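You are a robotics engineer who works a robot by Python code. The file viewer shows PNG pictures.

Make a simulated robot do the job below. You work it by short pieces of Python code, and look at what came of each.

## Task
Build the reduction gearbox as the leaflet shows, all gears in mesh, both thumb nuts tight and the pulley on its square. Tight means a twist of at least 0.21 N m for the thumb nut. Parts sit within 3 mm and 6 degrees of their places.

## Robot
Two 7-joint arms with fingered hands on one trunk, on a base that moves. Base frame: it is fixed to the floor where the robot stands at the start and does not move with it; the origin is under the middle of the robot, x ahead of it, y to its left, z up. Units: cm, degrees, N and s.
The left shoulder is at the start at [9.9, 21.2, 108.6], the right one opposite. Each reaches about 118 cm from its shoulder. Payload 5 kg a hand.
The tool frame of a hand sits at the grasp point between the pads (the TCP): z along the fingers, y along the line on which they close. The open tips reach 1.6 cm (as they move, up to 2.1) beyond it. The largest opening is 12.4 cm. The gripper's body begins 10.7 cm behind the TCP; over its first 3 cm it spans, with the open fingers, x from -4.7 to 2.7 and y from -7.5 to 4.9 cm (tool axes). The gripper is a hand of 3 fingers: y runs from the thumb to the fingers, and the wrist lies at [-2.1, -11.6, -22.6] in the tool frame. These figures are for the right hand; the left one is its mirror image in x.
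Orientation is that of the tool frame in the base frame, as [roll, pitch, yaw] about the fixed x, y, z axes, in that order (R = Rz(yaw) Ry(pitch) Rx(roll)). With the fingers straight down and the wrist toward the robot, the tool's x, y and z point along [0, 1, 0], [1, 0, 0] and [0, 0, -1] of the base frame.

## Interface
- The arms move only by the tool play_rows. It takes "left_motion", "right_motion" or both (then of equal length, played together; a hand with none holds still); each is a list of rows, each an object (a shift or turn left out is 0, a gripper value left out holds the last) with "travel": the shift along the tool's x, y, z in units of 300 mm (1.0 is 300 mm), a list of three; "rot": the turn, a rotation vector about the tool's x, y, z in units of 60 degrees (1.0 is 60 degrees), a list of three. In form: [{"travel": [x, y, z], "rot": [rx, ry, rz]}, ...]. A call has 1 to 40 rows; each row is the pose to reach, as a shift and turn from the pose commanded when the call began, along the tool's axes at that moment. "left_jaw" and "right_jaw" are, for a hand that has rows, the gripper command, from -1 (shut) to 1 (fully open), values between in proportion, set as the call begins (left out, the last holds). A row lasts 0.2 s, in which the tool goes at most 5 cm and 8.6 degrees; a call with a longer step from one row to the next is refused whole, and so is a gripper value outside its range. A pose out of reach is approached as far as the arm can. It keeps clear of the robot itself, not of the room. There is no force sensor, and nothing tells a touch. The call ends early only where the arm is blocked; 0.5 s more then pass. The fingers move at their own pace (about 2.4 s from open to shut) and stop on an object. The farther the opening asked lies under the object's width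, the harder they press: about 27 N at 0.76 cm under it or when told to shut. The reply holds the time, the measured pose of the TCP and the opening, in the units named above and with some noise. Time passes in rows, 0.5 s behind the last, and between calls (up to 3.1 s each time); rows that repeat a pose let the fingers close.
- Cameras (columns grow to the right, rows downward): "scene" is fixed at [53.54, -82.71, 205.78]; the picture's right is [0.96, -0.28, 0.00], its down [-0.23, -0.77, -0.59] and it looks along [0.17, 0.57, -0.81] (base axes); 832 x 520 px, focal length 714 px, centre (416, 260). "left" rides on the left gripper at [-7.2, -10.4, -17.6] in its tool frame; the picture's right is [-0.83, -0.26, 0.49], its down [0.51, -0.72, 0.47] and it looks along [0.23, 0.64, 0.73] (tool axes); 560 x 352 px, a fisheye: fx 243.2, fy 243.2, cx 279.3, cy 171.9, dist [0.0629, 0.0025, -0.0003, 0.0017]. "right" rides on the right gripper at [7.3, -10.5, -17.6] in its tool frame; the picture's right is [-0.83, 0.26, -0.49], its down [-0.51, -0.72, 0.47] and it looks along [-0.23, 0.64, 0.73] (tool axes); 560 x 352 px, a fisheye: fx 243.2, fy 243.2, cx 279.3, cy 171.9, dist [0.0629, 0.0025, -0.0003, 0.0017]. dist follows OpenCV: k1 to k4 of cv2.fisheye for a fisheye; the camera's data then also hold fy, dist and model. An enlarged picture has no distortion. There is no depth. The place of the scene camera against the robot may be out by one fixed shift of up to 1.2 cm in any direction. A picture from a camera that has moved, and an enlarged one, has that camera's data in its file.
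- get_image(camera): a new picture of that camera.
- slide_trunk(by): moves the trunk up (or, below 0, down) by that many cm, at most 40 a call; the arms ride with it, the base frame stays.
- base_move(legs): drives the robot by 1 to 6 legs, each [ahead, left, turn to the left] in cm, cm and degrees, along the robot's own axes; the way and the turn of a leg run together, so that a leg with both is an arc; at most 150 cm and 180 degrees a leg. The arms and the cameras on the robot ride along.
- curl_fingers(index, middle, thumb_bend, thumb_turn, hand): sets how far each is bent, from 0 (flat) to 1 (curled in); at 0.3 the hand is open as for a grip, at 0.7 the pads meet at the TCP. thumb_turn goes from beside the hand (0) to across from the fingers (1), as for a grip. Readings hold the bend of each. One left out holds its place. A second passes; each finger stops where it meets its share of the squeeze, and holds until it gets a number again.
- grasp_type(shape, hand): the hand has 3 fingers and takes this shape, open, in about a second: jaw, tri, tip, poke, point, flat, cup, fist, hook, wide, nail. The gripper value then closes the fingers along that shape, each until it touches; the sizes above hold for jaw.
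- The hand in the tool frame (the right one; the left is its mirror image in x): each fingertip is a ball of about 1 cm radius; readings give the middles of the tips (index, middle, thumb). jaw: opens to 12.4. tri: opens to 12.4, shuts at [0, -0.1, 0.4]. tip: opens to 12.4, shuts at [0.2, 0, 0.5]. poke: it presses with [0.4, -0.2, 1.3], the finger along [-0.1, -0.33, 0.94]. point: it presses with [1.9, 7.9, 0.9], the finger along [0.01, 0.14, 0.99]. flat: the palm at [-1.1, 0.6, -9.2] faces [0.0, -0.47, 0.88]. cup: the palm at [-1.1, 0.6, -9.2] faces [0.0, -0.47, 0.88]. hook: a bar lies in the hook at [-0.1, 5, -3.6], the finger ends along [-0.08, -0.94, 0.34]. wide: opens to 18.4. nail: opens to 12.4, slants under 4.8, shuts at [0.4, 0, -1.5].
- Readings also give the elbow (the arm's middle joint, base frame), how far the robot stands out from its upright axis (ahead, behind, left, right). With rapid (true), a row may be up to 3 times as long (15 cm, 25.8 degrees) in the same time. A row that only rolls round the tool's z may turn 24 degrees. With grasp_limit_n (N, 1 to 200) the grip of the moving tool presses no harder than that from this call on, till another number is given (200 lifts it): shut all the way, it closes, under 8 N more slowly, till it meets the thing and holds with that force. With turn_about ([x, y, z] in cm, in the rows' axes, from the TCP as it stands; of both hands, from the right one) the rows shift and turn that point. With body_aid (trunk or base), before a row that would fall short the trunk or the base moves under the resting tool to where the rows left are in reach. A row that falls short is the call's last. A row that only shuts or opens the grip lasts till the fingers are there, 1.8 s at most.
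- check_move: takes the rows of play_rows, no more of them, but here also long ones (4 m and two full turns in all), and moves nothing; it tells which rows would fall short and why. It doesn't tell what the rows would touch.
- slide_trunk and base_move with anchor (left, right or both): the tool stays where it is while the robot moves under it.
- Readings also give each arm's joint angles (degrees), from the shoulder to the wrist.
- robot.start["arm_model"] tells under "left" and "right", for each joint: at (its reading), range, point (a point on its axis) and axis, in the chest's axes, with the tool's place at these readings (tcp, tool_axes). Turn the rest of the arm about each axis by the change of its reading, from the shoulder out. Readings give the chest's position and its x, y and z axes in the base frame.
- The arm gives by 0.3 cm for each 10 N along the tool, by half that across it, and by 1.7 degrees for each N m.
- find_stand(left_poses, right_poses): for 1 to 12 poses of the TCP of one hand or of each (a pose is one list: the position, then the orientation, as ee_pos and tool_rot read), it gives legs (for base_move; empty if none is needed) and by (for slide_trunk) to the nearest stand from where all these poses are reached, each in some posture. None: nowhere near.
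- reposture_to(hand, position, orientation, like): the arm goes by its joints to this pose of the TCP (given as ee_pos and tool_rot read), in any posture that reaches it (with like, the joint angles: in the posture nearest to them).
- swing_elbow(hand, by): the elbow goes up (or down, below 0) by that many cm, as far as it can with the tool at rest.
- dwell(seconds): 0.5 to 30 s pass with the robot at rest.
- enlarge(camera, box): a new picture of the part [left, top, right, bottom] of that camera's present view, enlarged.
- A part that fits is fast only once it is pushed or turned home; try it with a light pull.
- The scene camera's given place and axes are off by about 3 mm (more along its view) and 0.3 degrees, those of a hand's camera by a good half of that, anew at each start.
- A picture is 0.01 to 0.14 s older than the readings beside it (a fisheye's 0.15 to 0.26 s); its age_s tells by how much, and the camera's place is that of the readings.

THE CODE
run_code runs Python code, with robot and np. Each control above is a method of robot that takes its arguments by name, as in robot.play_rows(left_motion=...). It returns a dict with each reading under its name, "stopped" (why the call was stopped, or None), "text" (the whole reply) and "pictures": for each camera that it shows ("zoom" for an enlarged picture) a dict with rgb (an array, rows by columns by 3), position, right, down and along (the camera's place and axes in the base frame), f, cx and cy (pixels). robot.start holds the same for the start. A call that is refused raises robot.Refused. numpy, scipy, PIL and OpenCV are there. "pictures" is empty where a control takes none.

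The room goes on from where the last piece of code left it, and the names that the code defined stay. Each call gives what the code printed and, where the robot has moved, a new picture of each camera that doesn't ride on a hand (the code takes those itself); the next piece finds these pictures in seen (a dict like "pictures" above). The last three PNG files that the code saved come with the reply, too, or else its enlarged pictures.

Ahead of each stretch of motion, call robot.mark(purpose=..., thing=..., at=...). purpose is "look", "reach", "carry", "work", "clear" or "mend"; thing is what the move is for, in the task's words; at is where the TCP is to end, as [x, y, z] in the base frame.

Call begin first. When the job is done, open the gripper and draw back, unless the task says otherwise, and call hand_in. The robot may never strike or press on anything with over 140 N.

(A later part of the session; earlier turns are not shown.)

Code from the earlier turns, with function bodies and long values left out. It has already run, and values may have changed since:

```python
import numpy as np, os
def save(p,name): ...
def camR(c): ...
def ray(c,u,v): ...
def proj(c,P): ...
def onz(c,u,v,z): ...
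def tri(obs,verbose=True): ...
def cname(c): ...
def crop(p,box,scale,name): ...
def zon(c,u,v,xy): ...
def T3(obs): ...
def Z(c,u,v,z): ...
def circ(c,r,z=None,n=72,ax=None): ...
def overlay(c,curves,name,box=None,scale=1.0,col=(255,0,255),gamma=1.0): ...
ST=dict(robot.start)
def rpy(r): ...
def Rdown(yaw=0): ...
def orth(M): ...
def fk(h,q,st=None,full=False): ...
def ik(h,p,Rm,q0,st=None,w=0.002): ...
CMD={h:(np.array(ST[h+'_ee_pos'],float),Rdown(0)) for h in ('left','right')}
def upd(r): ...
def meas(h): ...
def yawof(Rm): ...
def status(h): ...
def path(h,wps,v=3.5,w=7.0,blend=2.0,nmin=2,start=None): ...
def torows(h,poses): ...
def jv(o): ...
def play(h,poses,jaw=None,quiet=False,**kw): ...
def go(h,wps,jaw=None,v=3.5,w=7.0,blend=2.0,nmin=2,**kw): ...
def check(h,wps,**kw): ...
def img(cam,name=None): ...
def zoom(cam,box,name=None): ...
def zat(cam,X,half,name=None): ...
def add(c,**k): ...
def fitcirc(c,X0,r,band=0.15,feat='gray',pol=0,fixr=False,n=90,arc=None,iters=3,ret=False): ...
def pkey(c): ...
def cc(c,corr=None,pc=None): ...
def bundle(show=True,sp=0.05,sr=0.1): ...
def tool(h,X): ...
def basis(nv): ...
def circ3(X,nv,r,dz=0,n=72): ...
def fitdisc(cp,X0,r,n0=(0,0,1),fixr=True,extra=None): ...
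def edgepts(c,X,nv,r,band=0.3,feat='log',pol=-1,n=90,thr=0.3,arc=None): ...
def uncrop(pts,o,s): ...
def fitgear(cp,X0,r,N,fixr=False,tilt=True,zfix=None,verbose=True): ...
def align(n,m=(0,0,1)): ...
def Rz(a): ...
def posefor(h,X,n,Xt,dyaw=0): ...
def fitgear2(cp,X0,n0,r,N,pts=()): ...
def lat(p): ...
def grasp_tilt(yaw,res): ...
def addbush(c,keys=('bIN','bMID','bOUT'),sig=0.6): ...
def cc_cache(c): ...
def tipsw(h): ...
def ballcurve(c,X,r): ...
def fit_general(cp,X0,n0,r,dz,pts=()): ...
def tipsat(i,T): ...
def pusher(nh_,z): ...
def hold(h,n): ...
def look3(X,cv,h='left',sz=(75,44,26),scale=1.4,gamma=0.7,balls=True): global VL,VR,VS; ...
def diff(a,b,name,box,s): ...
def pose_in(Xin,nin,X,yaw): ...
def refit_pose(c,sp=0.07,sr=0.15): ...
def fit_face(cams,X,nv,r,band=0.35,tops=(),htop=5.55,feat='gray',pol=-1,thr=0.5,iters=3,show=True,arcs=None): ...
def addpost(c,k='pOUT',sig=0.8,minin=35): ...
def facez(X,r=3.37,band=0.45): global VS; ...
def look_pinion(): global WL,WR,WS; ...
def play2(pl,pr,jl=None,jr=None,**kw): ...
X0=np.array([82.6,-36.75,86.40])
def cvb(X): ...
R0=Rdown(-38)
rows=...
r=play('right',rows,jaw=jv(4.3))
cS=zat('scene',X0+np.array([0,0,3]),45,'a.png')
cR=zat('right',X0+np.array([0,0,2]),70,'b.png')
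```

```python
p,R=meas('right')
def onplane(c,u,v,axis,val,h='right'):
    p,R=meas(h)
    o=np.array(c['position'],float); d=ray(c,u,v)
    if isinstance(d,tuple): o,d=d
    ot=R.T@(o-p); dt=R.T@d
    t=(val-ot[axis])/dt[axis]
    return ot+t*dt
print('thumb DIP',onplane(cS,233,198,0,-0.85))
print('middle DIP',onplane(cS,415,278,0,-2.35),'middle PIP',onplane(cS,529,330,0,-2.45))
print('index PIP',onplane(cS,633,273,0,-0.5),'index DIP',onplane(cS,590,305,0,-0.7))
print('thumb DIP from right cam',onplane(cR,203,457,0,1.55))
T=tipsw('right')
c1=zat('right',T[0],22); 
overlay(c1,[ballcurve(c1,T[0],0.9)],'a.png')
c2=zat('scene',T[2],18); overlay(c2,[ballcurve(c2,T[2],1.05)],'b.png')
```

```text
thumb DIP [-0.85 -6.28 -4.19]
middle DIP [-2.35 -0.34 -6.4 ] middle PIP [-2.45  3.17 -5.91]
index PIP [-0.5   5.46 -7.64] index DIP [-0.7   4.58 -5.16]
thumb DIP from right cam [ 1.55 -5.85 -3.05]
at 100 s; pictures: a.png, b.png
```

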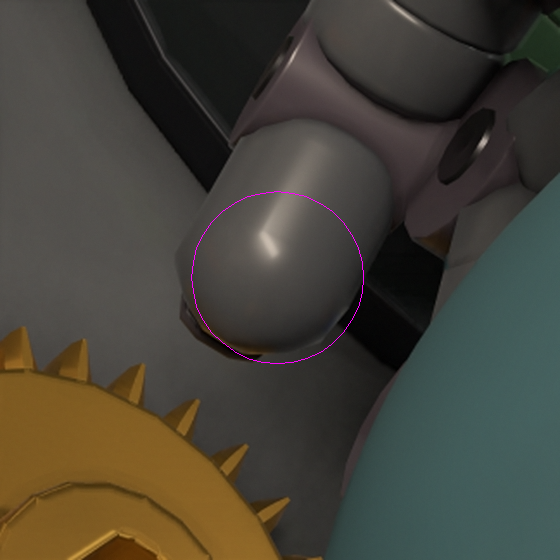

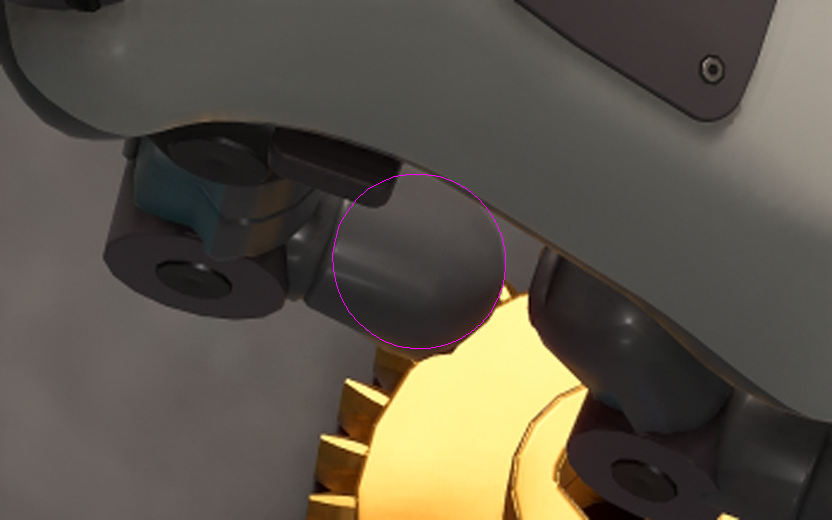

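```python
cR=zat('right',X0+np.array([0,0,0.6]),45); cS=zat('scene',X0+np.array([0,0,0.6]),30)
overlay(cR,cvb(X0),'a.png',scale=1.4); overlay(cS,cvb(X0),'b.png')
for c in (cR,cS):
    try:
        f=fitcirc(c,X0,3.42,band=0.25,fixr=True); print(f)
    except Exception as e: print('err',e)
print(tool('right',X0))
```

```text
(array([ 82.72, -36.72,  86.4 ]), 3.42, 29)
(array([ 82.71, -36.65,  86.4 ]), 3.42, 34)
[-0.32  0.04  2.45]
at 100 s; pictures: a.png, b.png
```

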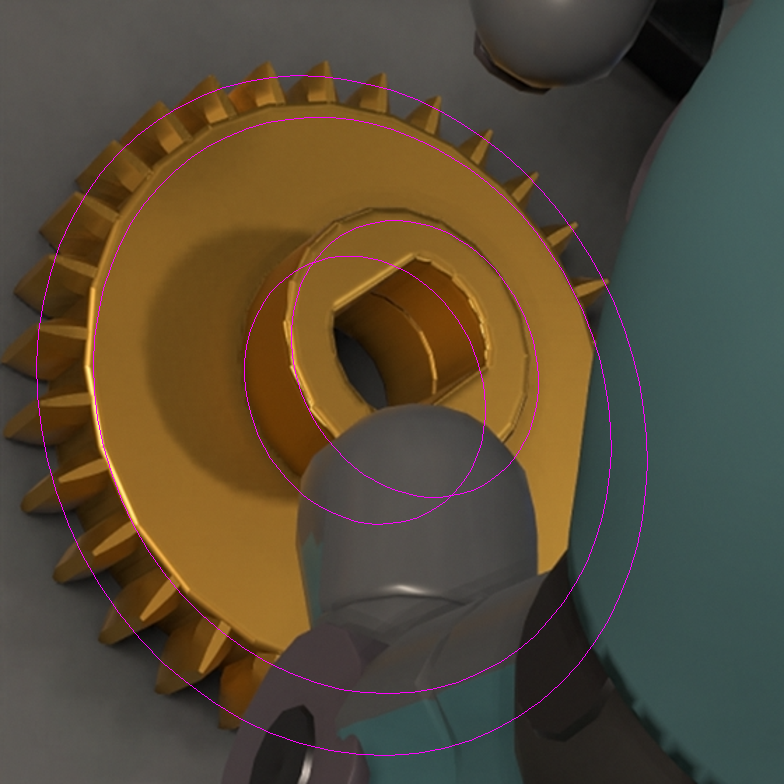

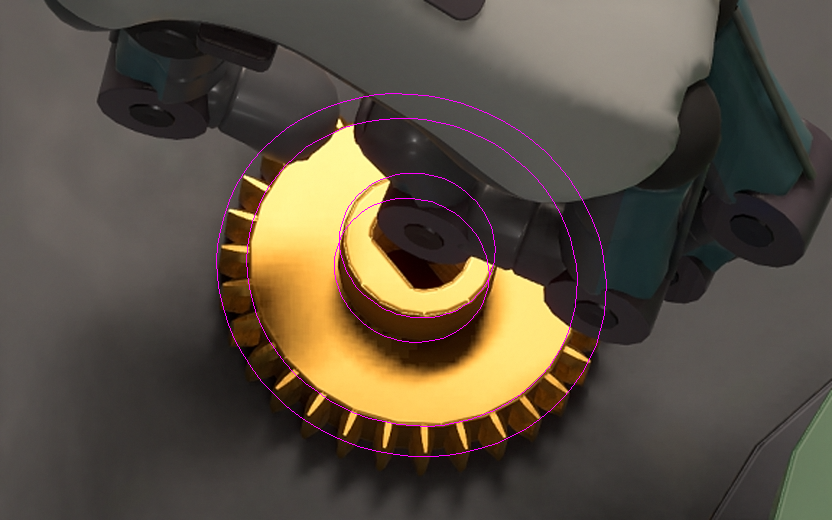

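```python
xy=np.array([82.45,-36.96])
rows=[(np.array([*xy,z]),R0) for z in (88.2,87.4,86.9,86.6,86.4)]
r=play('right',rows,jaw=jv(3.9))
print(tipsw('right'))
cS=zat('scene',X0+np.array([0,0,1]),35,'a.png'); cR=zat('right',X0+np.array([0,0,1]),55,'b.png'); cL=zat('left',X0+np.array([0,0,-1]),16,'c.png')
```

```text
right t 101.1 pos [ 82.46 -36.89  86.28] yaw -38.0 err [ 0.01  0.07 -0.12] rot err [-0.06 -0.08 -0.  ] open 3.85 stopped None
   q [106.2, 55.8, -63.6, 102.9, -135.5, 94.5, -103.8] tips [[0.42, 2.97, -1.31], [-1.28, -0.41, -5.63], [0.26, -3.02, -1.65]]
[array([ 85.06, -38.39,  87.6 ]), array([ 81.34, -37.64,  91.91]), array([ 80.24, -34.82,  87.92])]
at 101 s; pictures: scene, a.png, b.png, c.png
```

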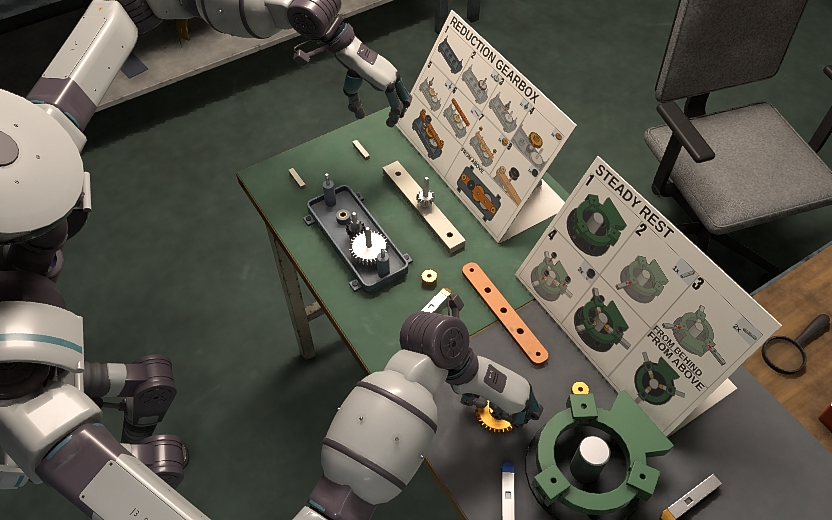

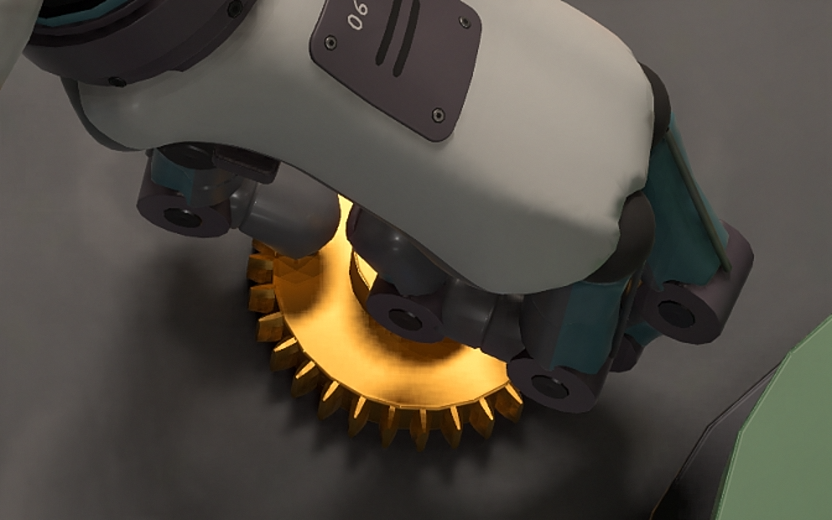

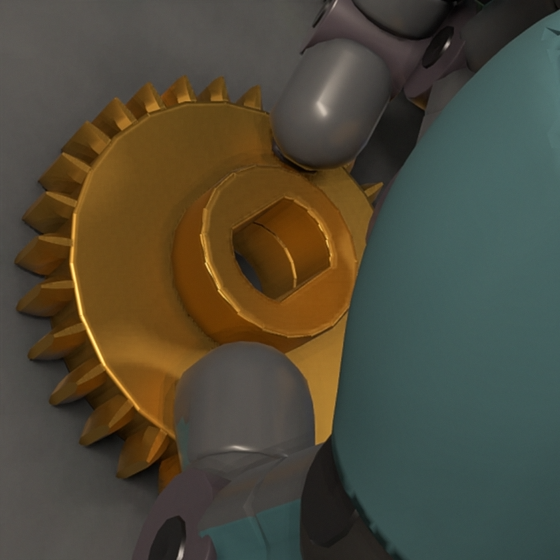

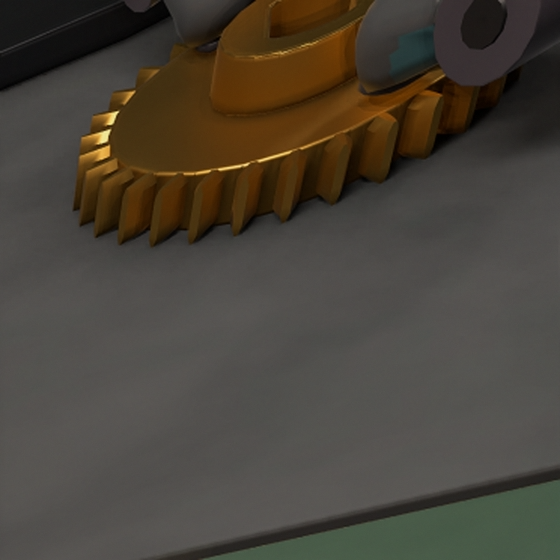

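```python
rows=[(np.array([*xy,z]),R0) for z in (86.25,86.15)]
r=play('right',rows)
print(tipsw('right'))
cS=zat('scene',X0+np.array([0,0,1]),35,'a.png'); cR=zat('right',X0+np.array([0,0,1]),55,'b.png'); cL=zat('left',X0+np.array([0,0,-1]),16,'c.png')
```

```text
right t 101.7 pos [ 82.52 -37.09  86.03] yaw -38.0 err [ 0.07 -0.13 -0.12] rot err [-0.06 -0.08 -0.  ] open 3.86 stopped None
   q [106.1, 55.7, -63.6, 102.8, -135.6, 94.3, -103.8] tips [[0.37, 2.96, -1.41], [-1.28, -0.41, -5.63], [0.26, -3.02, -1.65]]
[array([ 85.08, -38.62,  87.45]), array([ 81.4 , -37.84,  91.66]), array([ 80.3 , -35.02,  87.67])]
at 102 s; pictures: scene, a.png, b.png, c.png
```

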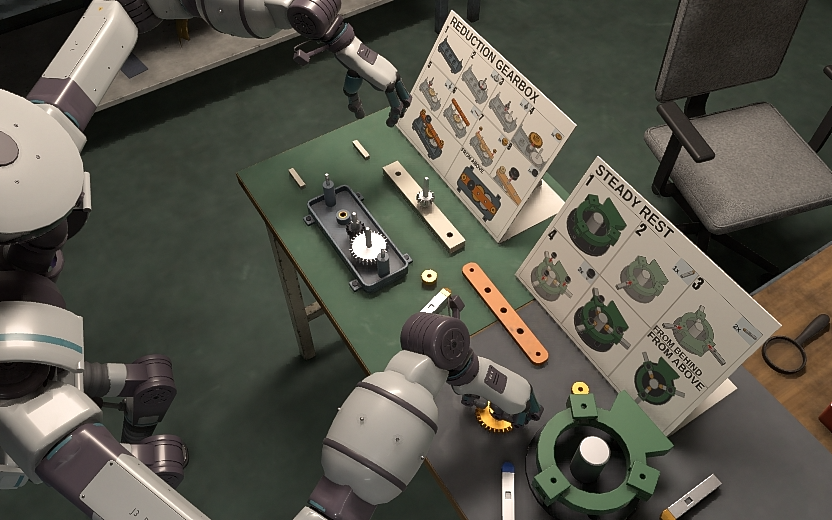

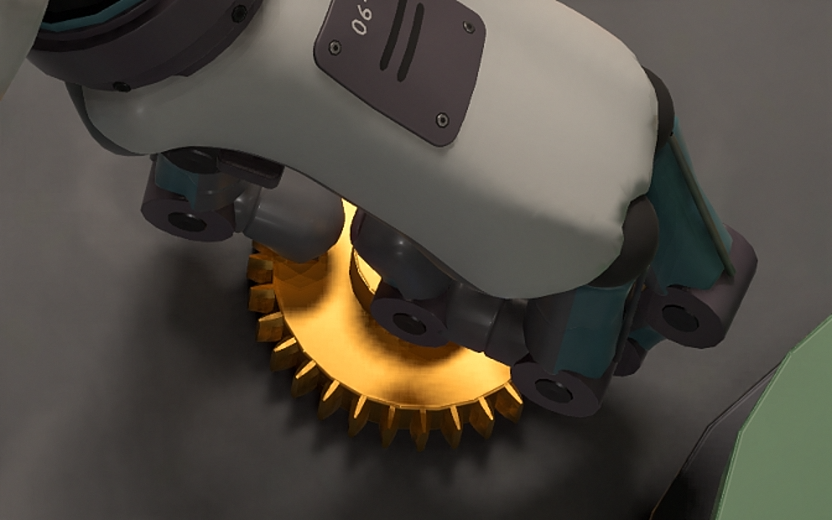

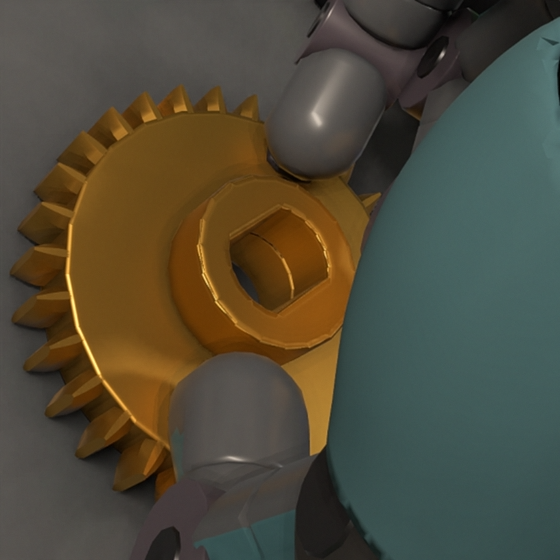

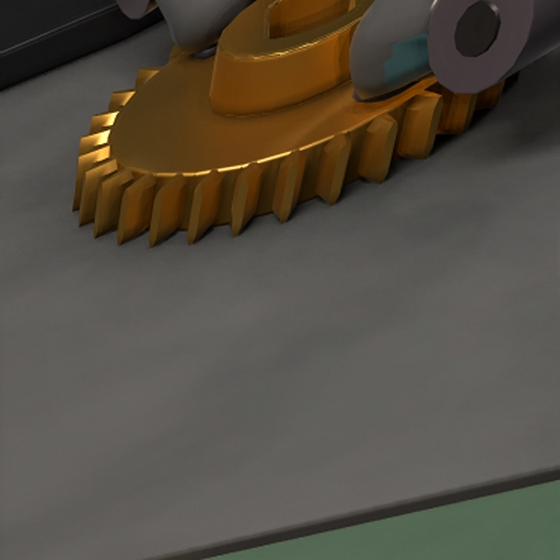

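```python
rows=[(np.array([*xy,z]),R0) for z in (86.0,85.95)]
r=play('right',rows)
print(tipsw('right'))
cS=zat('scene',X0+np.array([0,0,1]),35,'a.png'); cR=zat('right',X0+np.array([0,0,1]),55,'b.png'); cL=zat('left',X0+np.array([0,0,-1]),16,'c.png')
```

```text
right t 102.2 pos [ 82.51 -37.14  85.98] yaw -37.9 err [ 0.06 -0.18  0.03] rot err [-0.12 -0.16  0.1 ] open 3.85 stopped None
   q [106.0, 55.9, -63.6, 102.8, -135.7, 94.1, -103.7] tips [[0.45, 2.87, -1.57], [-1.28, -0.41, -5.63], [0.26, -3.02, -1.65]]
[array([ 85.05, -38.54,  87.56]), array([ 81.38, -37.89,  91.61]), array([ 80.28, -35.08,  87.62])]
at 102 s; pictures: scene, a.png, b.png, c.png
```

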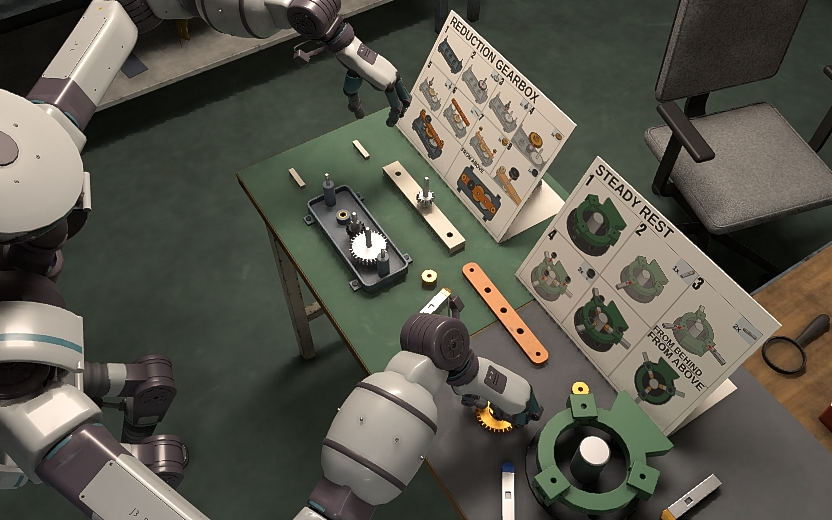

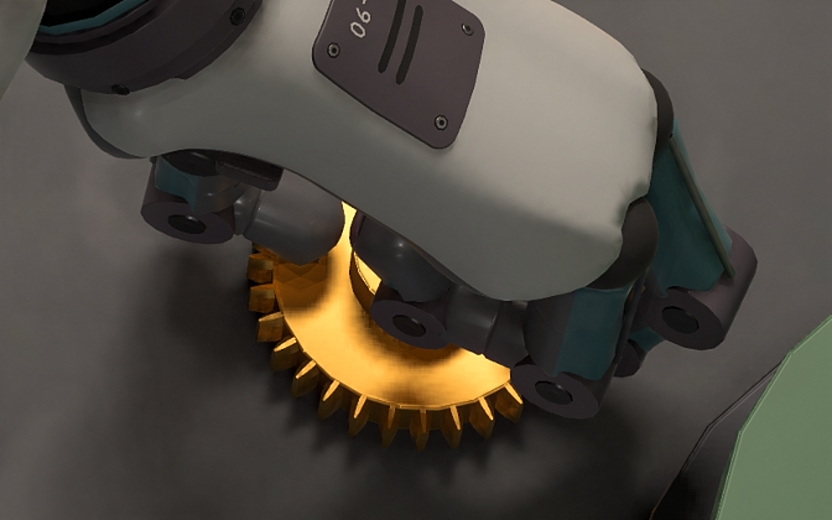

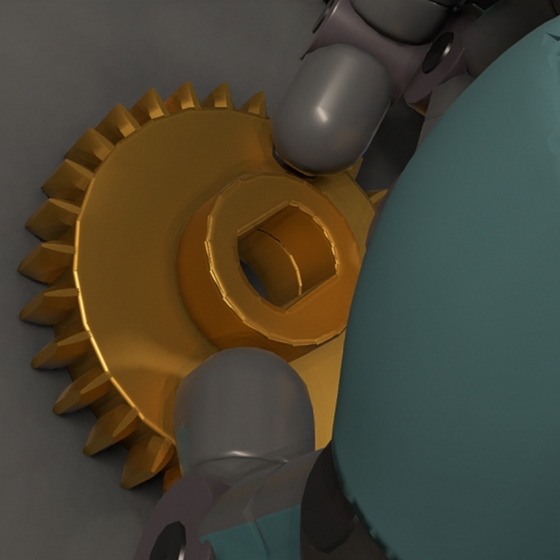

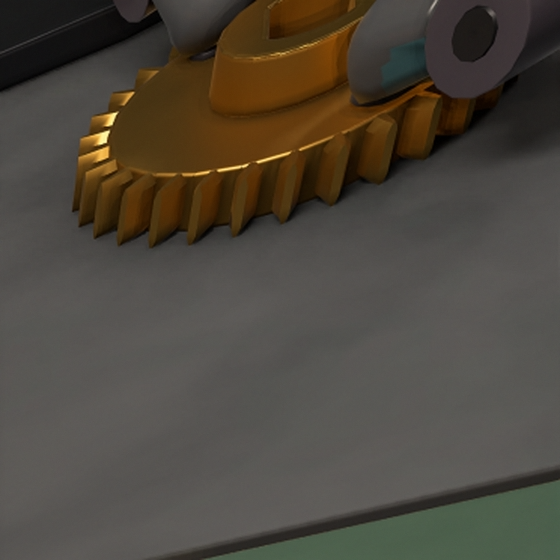

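```python
r=play('right',hold('right',5),jaw=-1,grasp_limit_n=18)
print(tipsw('right'))
cS=zat('scene',X0+np.array([0,0,1]),35,'a.png'); cR=zat('right',X0+np.array([0,0,1]),55,'b.png'); cL=zat('left',X0+np.array([0,0,-1]),16,'c.png')
```

```text
right t 104.2 pos [ 82.53 -37.1   85.96] yaw -37.9 err [ 0.08 -0.14  0.01] rot err [ 0.1 -0.2  0.1] open 2.67 stopped None
   q [105.9, 55.9, -63.6, 102.9, -135.6, 94.0, -103.7] tips [[0.45, 2.18, -1.43], [-1.3, -0.4, -6.84], [0.28, -2.44, -1.68]]
[array([ 84.52, -38.09,  87.4 ]), array([ 81.39, -37.89,  92.79]), array([ 80.77, -35.38,  87.64])]
at 104 s; pictures: scene, a.png, b.png, c.png
```

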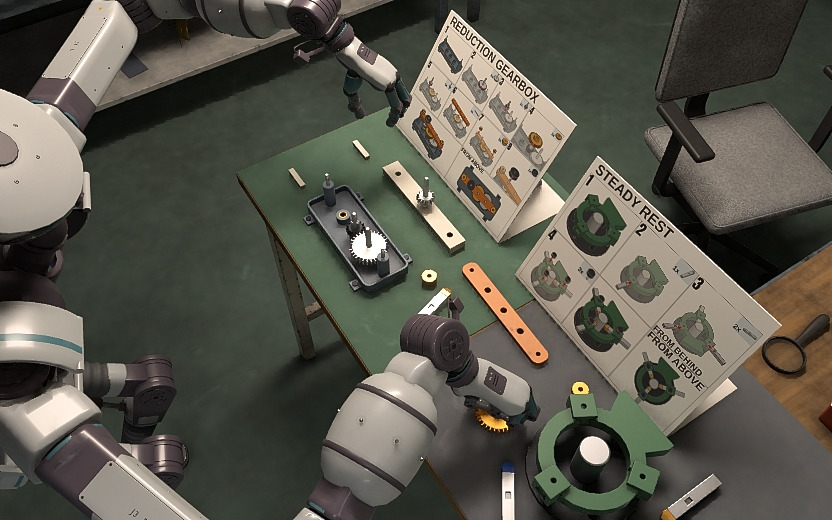

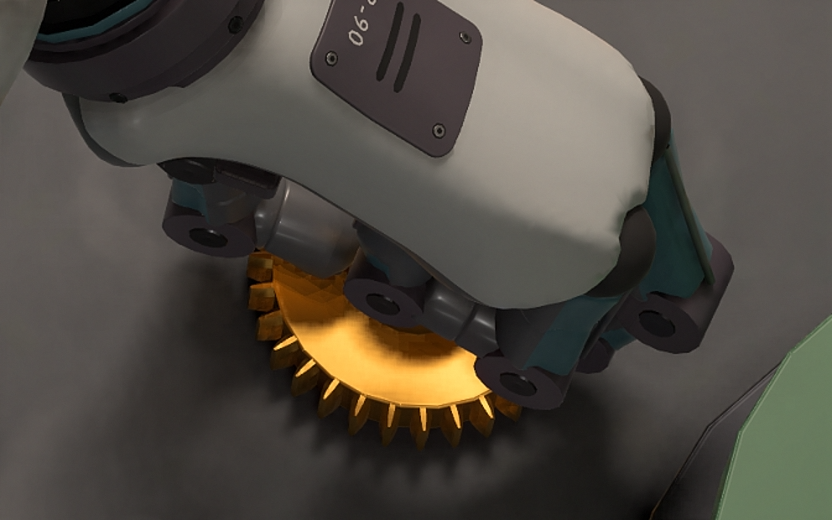

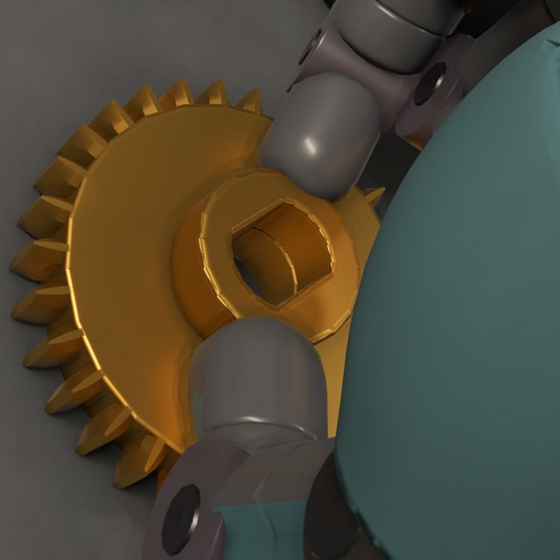

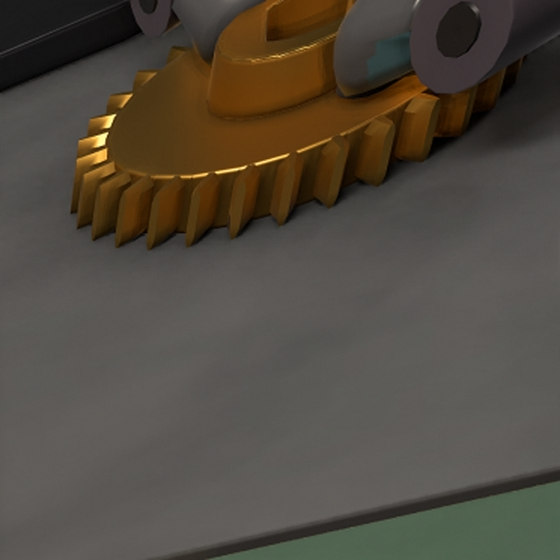

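```python
robot.mark(purpose='carry',thing='brass gear',at=[67.94,8.35,90.3])
p,R=CMD['right']
r=play('right',[(p+np.array([0,0,dz]),R) for dz in (0.3,0.7,1.2)])
print(tipsw('right'))
cS=zat('scene',X0+np.array([0,0,2.2]),35,'a.png'); cR=zat('right',X0+np.array([0,0,2.2]),55,'b.png'); cL=zat('left',X0+np.array([0,0,-1]),16,'c.png')
```

```text
right t 105.3 pos [ 82.45 -37.02  86.97] yaw -37.9 err [ 0.   -0.06 -0.18] rot err [ 0.02 -0.14  0.1 ] open 2.18 stopped None
   q [106.7, 55.8, -63.3, 102.9, -135.2, 94.9, -104.1] tips [[0.48, 1.9, -1.41], [-1.2, -0.14, -7.11], [0.32, -2.37, -1.54]]
[array([ 84.24, -37.81,  88.38]), array([ 81.58, -37.88,  94.08]), array([ 80.77, -35.31,  88.51])]
at 105 s; pictures: scene, a.png, b.png, c.png
```

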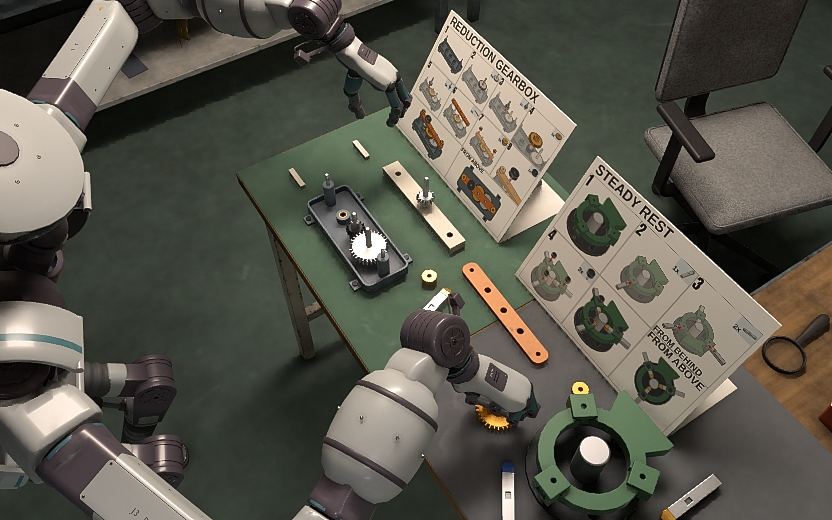

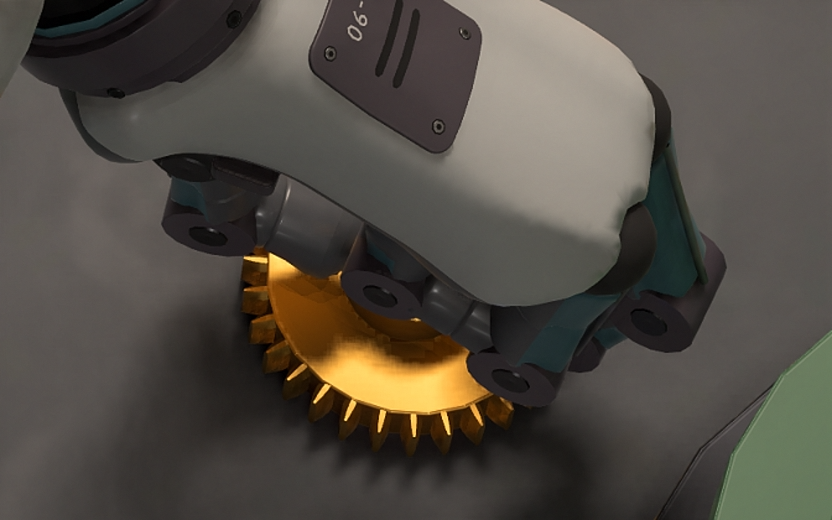

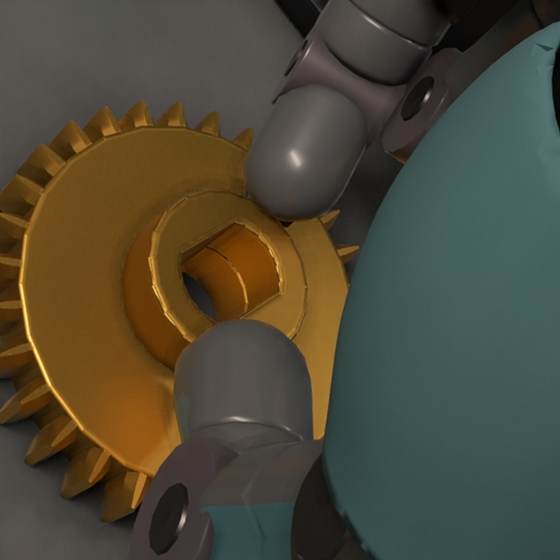

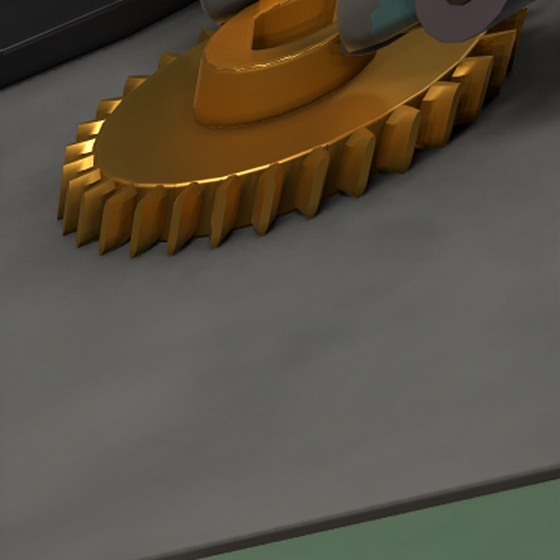

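```python
robot.mark(purpose='mend',thing='brass gear',at=[82.6,-36.7,86.3])
p,R=CMD['right']
r=play('right',[(p+np.array([0,0,dz]),R) for dz in (-0.3,-0.55)])
r=play('right',[(p+np.array([0,0,dz]),R) for dz in (-0.55,-0.55)],jaw=jv(3.9))
print(tipsw('right'))
cS=zat('scene',X0+np.array([0,0,1]),35); cR=zat('right',X0+np.array([0,0,1]),60); cL=zat('left',X0+np.array([0,0,-1]),16,'c.png')
X1=np.array([82.9,-36.4,86.4])
for c in (cR,cS):
    f=fitcirc(c,X1,3.42,band=0.4,fixr=True); print(f)
overlay(cR,cvb(X1),'a.png',scale=1.4); overlay(cS,cvb(X1),'b.png')
```

```text
right t 106.3 pos [ 82.43 -37.    86.95] yaw -38.0 err [-0.02 -0.04  0.35] rot err [ 0.05 -0.42 -0.  ] open 2.18 stopped None
   q [106.5, 55.8, -63.3, 102.9, -135.4, 94.6, -104.0] tips [[0.48, 1.9, -1.41], [-1.2, -0.14, -7.11], [0.32, -2.37, -1.54]]
right t 107.7 pos [ 82.53 -37.06  86.55] yaw -38.0 err [ 0.08 -0.1  -0.05] rot err [-0.06 -0.08 -0.  ] open 4.0 stopped None
   q [106.4, 55.8, -63.5, 102.8, -135.4, 94.6, -104.0] tips [[0.38, 3.01, -1.39], [-1.24, -0.5, -5.79], [0.31, -3.08, -1.63]]
[array([ 85.13, -38.61,  87.95]), array([ 81.36, -37.72,  92.34]), array([ 80.29, -34.92,  88.17])]
(array([ 82.99, -36.34,  86.4 ]), 3.42, 45)
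(array([ 82.9 , -36.31,  86.4 ]), 3.42, 25)
at 108 s; pictures: scene, c.png, a.png, b.png
```

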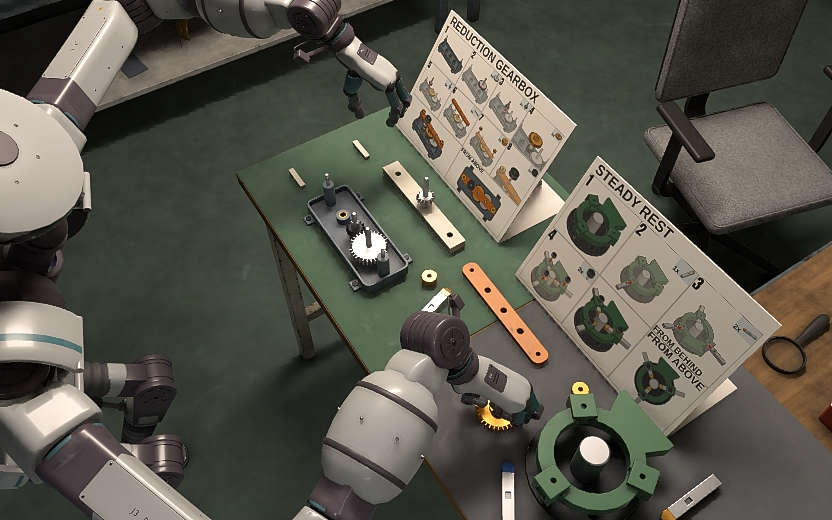

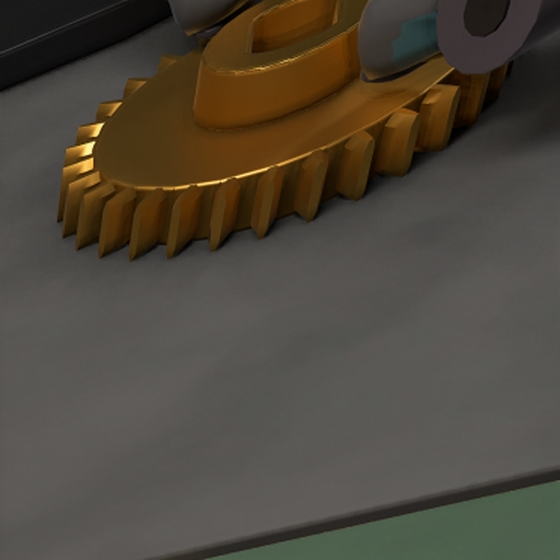

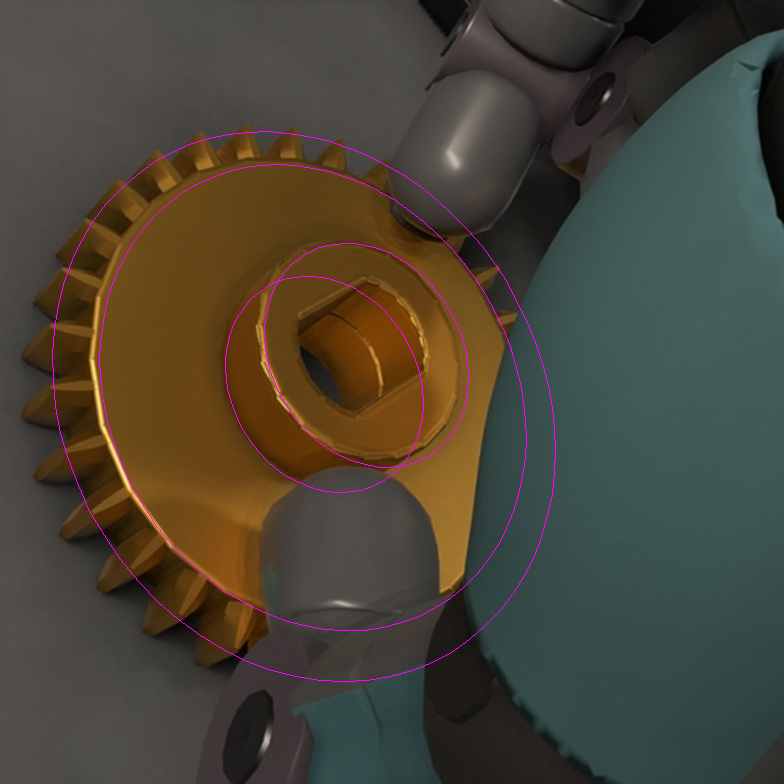

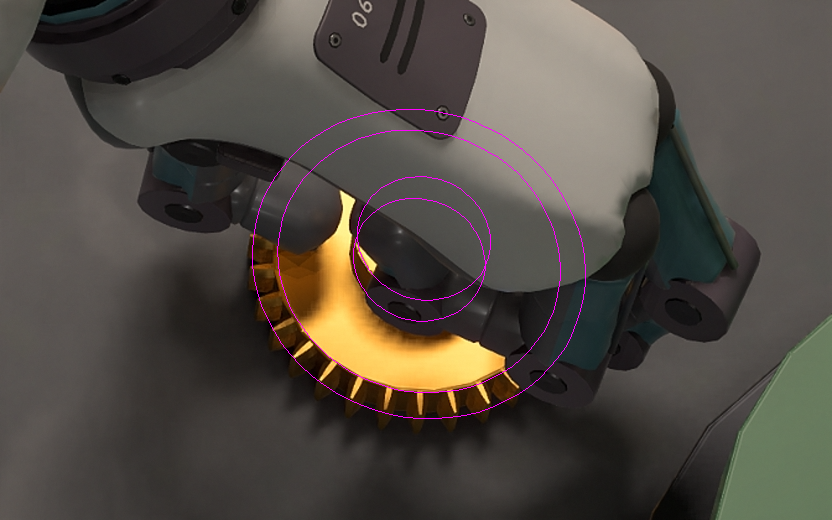

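```python
a=Z(cR,300/1.4,318/1.4,87.62); b=Z(cR,366/1.4,277/1.4,87.62); print('flat dir',np.degrees(np.arctan2(*(a-b)[[1,0]]))%180, a,b)
a=Z(cR,357/1.4,413/1.4,87.62); b=Z(cR,425/1.4,372/1.4,87.62); print('flat dir',np.degrees(np.arctan2(*(a-b)[[1,0]]))%180, a,b)
cE=zat('scene',[70,-45,85.25],45,'a.png')
cE2=zat('scene',[64,-22,85.25],45,'b.png')
cE3=zat('left',[68,-36,85.25],30,'c.png')
```

```text
flat dir 109.31358101869367 [ 83.51 -35.49  87.62] [ 83.94 -36.72  87.62]
flat dir 105.89133669907282 [ 82.12 -35.91  87.62] [ 82.48 -37.17  87.62]
at 108 s; pictures: a.png, b.png, c.png
```

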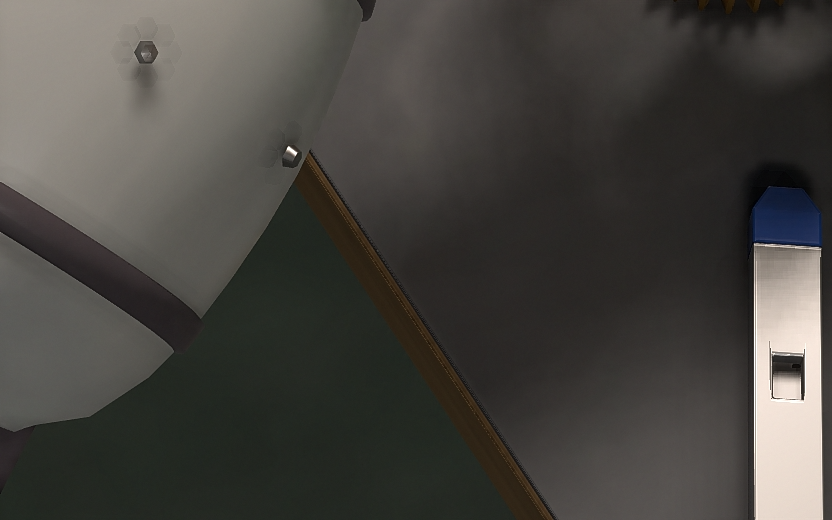

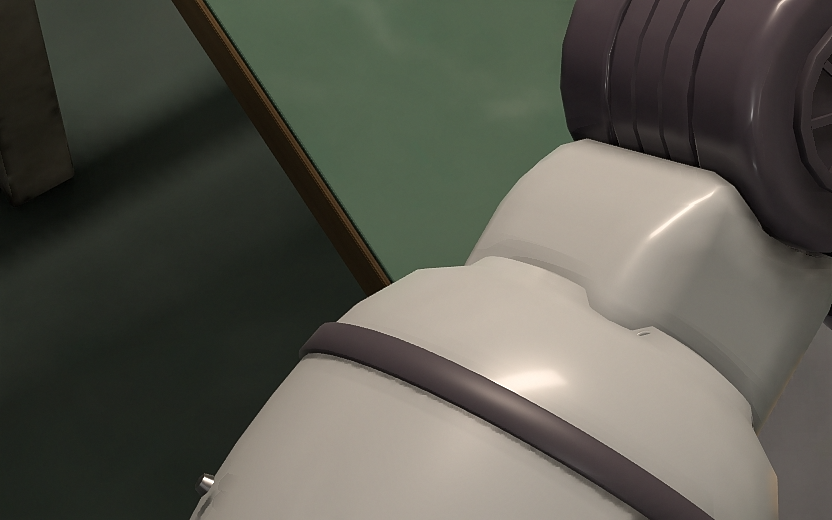

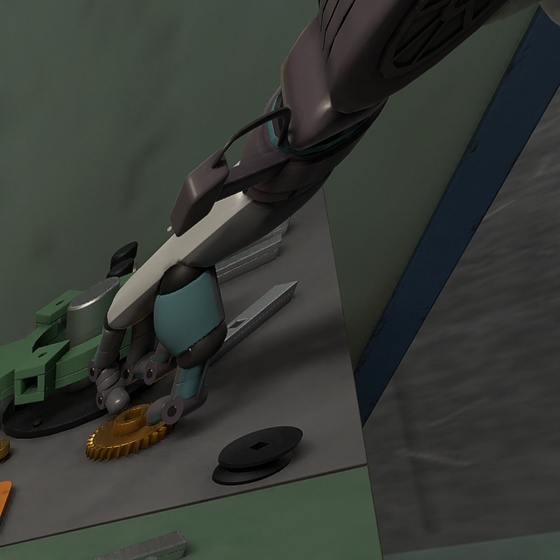

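```python
e1=Z(cE,314,150,85.25); e2=Z(cE,556,518,85.25); e3=Z(cE2,206,0,85.25); e4=Z(cE2,394,281,85.25)
print(e1,e2,e3,e4)
ed=(e2-e1)[:2]; ed/=np.linalg.norm(ed); en=np.array([-ed[1],ed[0]]); print(np.degrees(np.arctan2(ed[1],ed[0])),en)
print('left cam',Z(cE3,366,462,85.25),Z(cE3,345,335,85.25))
G0=np.array([82.95,-36.33]); dist=(G0-e1[:2])@en; print(dist)
G1=G0-en*(dist-2.4); print(G1)
def Rtilt(yaw,al):
    # thumb-down tilt by al degrees
    from scipy.spatial.transform import Rotation as Rot
    R=Rdown(yaw)
    Rr=R@Rot.from_rotvec([np.radians(-al),0,0]).as_matrix()
    if Rr[2,1]*al<0: Rr=R@Rot.from_rotvec([np.radians(al),0,0]).as_matrix()
    return Rr
print(Rtilt(0,21).round(2))
q0=ST['right_joint angles']
print(ST['arm_model']['right'].keys() if isinstance(ST['arm_model']['right'],dict) else ST['arm_model']['right'])
for nm,p_,R_ in [('dragend',[*G1,86.0],Rdown(2)),('grip',[G1[0]-1.4,G1[1],86.6],Rtilt(2,21)),('place',[66.7,7.8,92],Rtilt(25,21))]:
    print(nm,ik('right',np.array(p_),R_,q0))
```

```text
[ 68.2  -40.56  85.25] [ 71.61 -52.8   85.25] [ 59.6  -10.65  85.25] [ 63.03 -22.59  85.25]
-74.4345965571604 [0.96 0.27]
left cam [ 64.31 -26.32  85.25] [ 70.15 -46.57  85.25]
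15.345231496544404
[ 70.48 -39.8 ]
[[ 0.    0.93  0.36]
 [ 1.    0.    0.  ]
 [ 0.    0.36 -0.93]]
dict_keys(['at', 'range', 'point', 'axis', 'slides', 'tcp', 'tool_axes'])
dragend (array([ 101.31,   77.72,  -62.52,  118.14, -116.38,   66.08, -138.99]), np.float64(0.0007683803747697992))
grip (array([  98.87,   87.98,  -69.83,  129.17, -143.79,   45.63, -118.15]), np.float64(0.0008720456554388946))
place (array([ 108.79,   33.71,  -71.91,  130.83, -148.95,   81.35, -114.45]), np.float64(0.00025260731637874456))
at 108 s; pictures: none, as the robot has not moved
```

```python
robot.mark(purpose='carry',thing='brass gear (slide it to the table edge to get the thumb under it)',at=[70.5,-40.2,86.0])
xy=np.array([82.75,-36.56])
r=play('right',[(np.array([*xy,z]),R0) for z in (86.4,86.15,86.0)])
r=play('right',hold('right',4),jaw=-1,grasp_limit_n=9)
cR=zat('right',X1+np.array([0,0,1]),60,'a.png')
hub0=xy+R0[:2,0]*0.37
def dragpose(s):
    c=hub0+(G1-hub0)*s; R=Rdown(-38+40*s)
    return (np.array([*(c-R[:2,0]*0.37),86.0]),R)
ss=np.linspace(0,1,11)[1:]; ss=ss*ss*(3-2*ss)
r=play('right',[dragpose(s) for s in ss[:5]])
Xm=np.array([*(hub0+(G1-hub0)*ss[4]),86.4])
cR=zat('right',Xm+np.array([0,0,1]),60,'b.png')
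```

```text
right t 108.6 pos [ 82.92 -36.55  86.04] yaw -37.9 err [0.17 0.01 0.04] rot err [-0.06 -0.08  0.1 ] open 3.95 stopped None
   q [106.2, 55.2, -63.7, 102.5, -135.8, 94.4, -103.7] tips [[0.44, 2.85, -1.45], [-1.3, -0.42, -5.61], [0.31, -3.08, -1.63]]
right t 110.4 pos [ 82.83 -36.62  85.93] yaw -37.9 err [ 0.08 -0.06 -0.07] rot err [ 0.02 -0.14  0.1 ] open 2.63 stopped None
   q [106.1, 55.2, -63.7, 102.5, -135.8, 94.4, -103.7] tips [[0.5, 2.19, -1.49], [-1.35, -0.44, -6.82], [0.24, -2.43, -1.57]]
right t 111.9 pos [ 76.56 -38.58  86.03] yaw -18.0 err [-0.05 -0.19  0.03] rot err [-0.31 -0.32  0.  ] open 2.57 stopped None
   q [102.6, 67.0, -61.8, 112.5, -128.5, 80.8, -119.2] tips [[0.5, 2.19, -1.49], [-1.34, -0.4, -7.1], [0.24, -2.43, -1.57]]
at 112 s; pictures: scene, a.png, b.png
```

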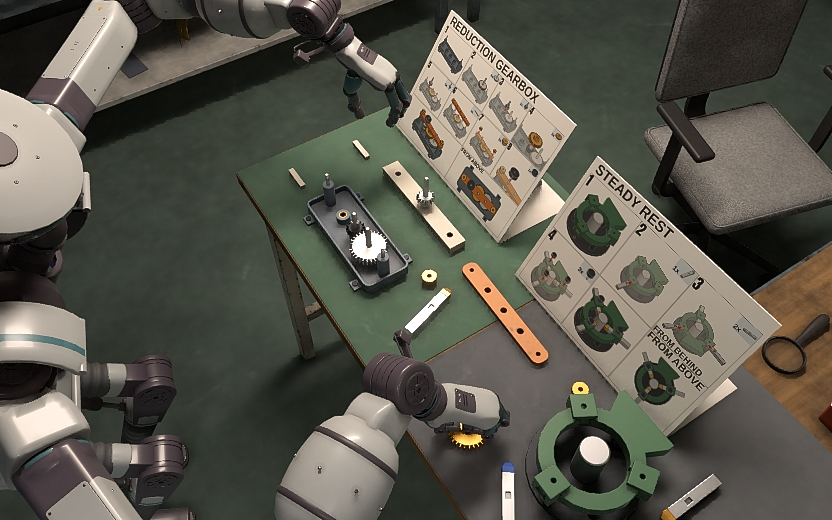

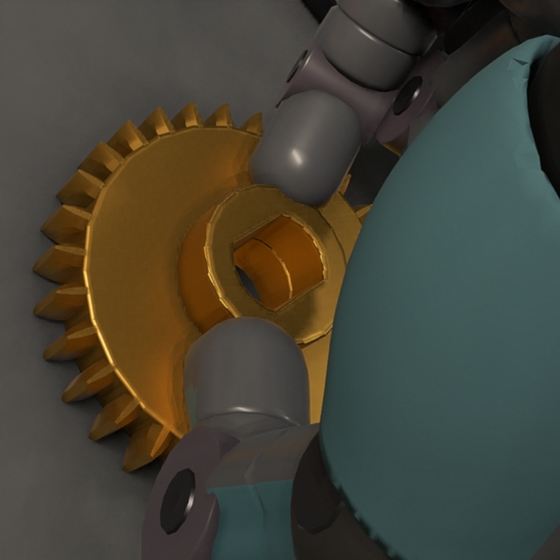

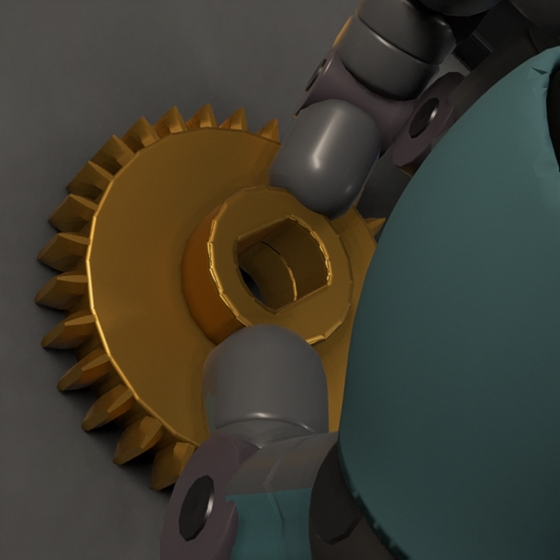

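```python
G2=G1-ed*2.2
c0=hub0+(G1-hub0)*ss[4]
def dragpose2(s):
    c=c0+(G2-c0)*s; R=Rdown(-18+24*s)
    return (np.array([*(c-R[:2,0]*0.55),86.0]) + (1-s)*np.array([*(R[:2,0]*0.18),0]),R)
s2=[0.15,0.35,0.55,0.75,0.9,1.0]
r=play('right',[dragpose2(s) for s in s2])
X2=np.array([*G2,86.4])
cS=zat('scene',X2+np.array([0,0,1]),40); cR=zat('right',X2+np.array([0,0,1]),60); cL=zat('left',X2,20)
for c in (cR,cS,cL):
    try: print(fitcirc(c,X2,3.42,band=0.4,fixr=True))
    except Exception as e: print(e)
edge=[np.array([[*(e1[:2]+ed*t),85.25] for t in np.linspace(-12,6,30)])]
overlay(cR,cvb(X2)+edge,'a.png',scale=1.4); overlay(cS,cvb(X2)+edge,'b.png'); overlay(cL,cvb(X2)+edge,'c.png',scale=1.4)
```

```text
right t 113.7 pos [ 69.98 -38.42  86.13] yaw 5.9 err [ 0.03 -0.19  0.13] rot err [ 0.01 -0.1  -0.1 ] open 2.57 stopped None
   q [99.1, 77.4, -60.0, 118.8, -114.8, 65.4, -142.4] tips [[0.42, 2.12, -1.41], [-1.34, -0.4, -7.1], [0.3, -2.51, -1.71]]
(array([ 70.06, -37.68,  86.4 ]), 3.42, 39)
(array([ 69.91, -37.56,  86.4 ]), 3.42, 27)
(array([ 70.16, -37.79,  86.4 ]), 3.42, 23)
at 114 s; pictures: scene, a.png, b.png, c.png
```

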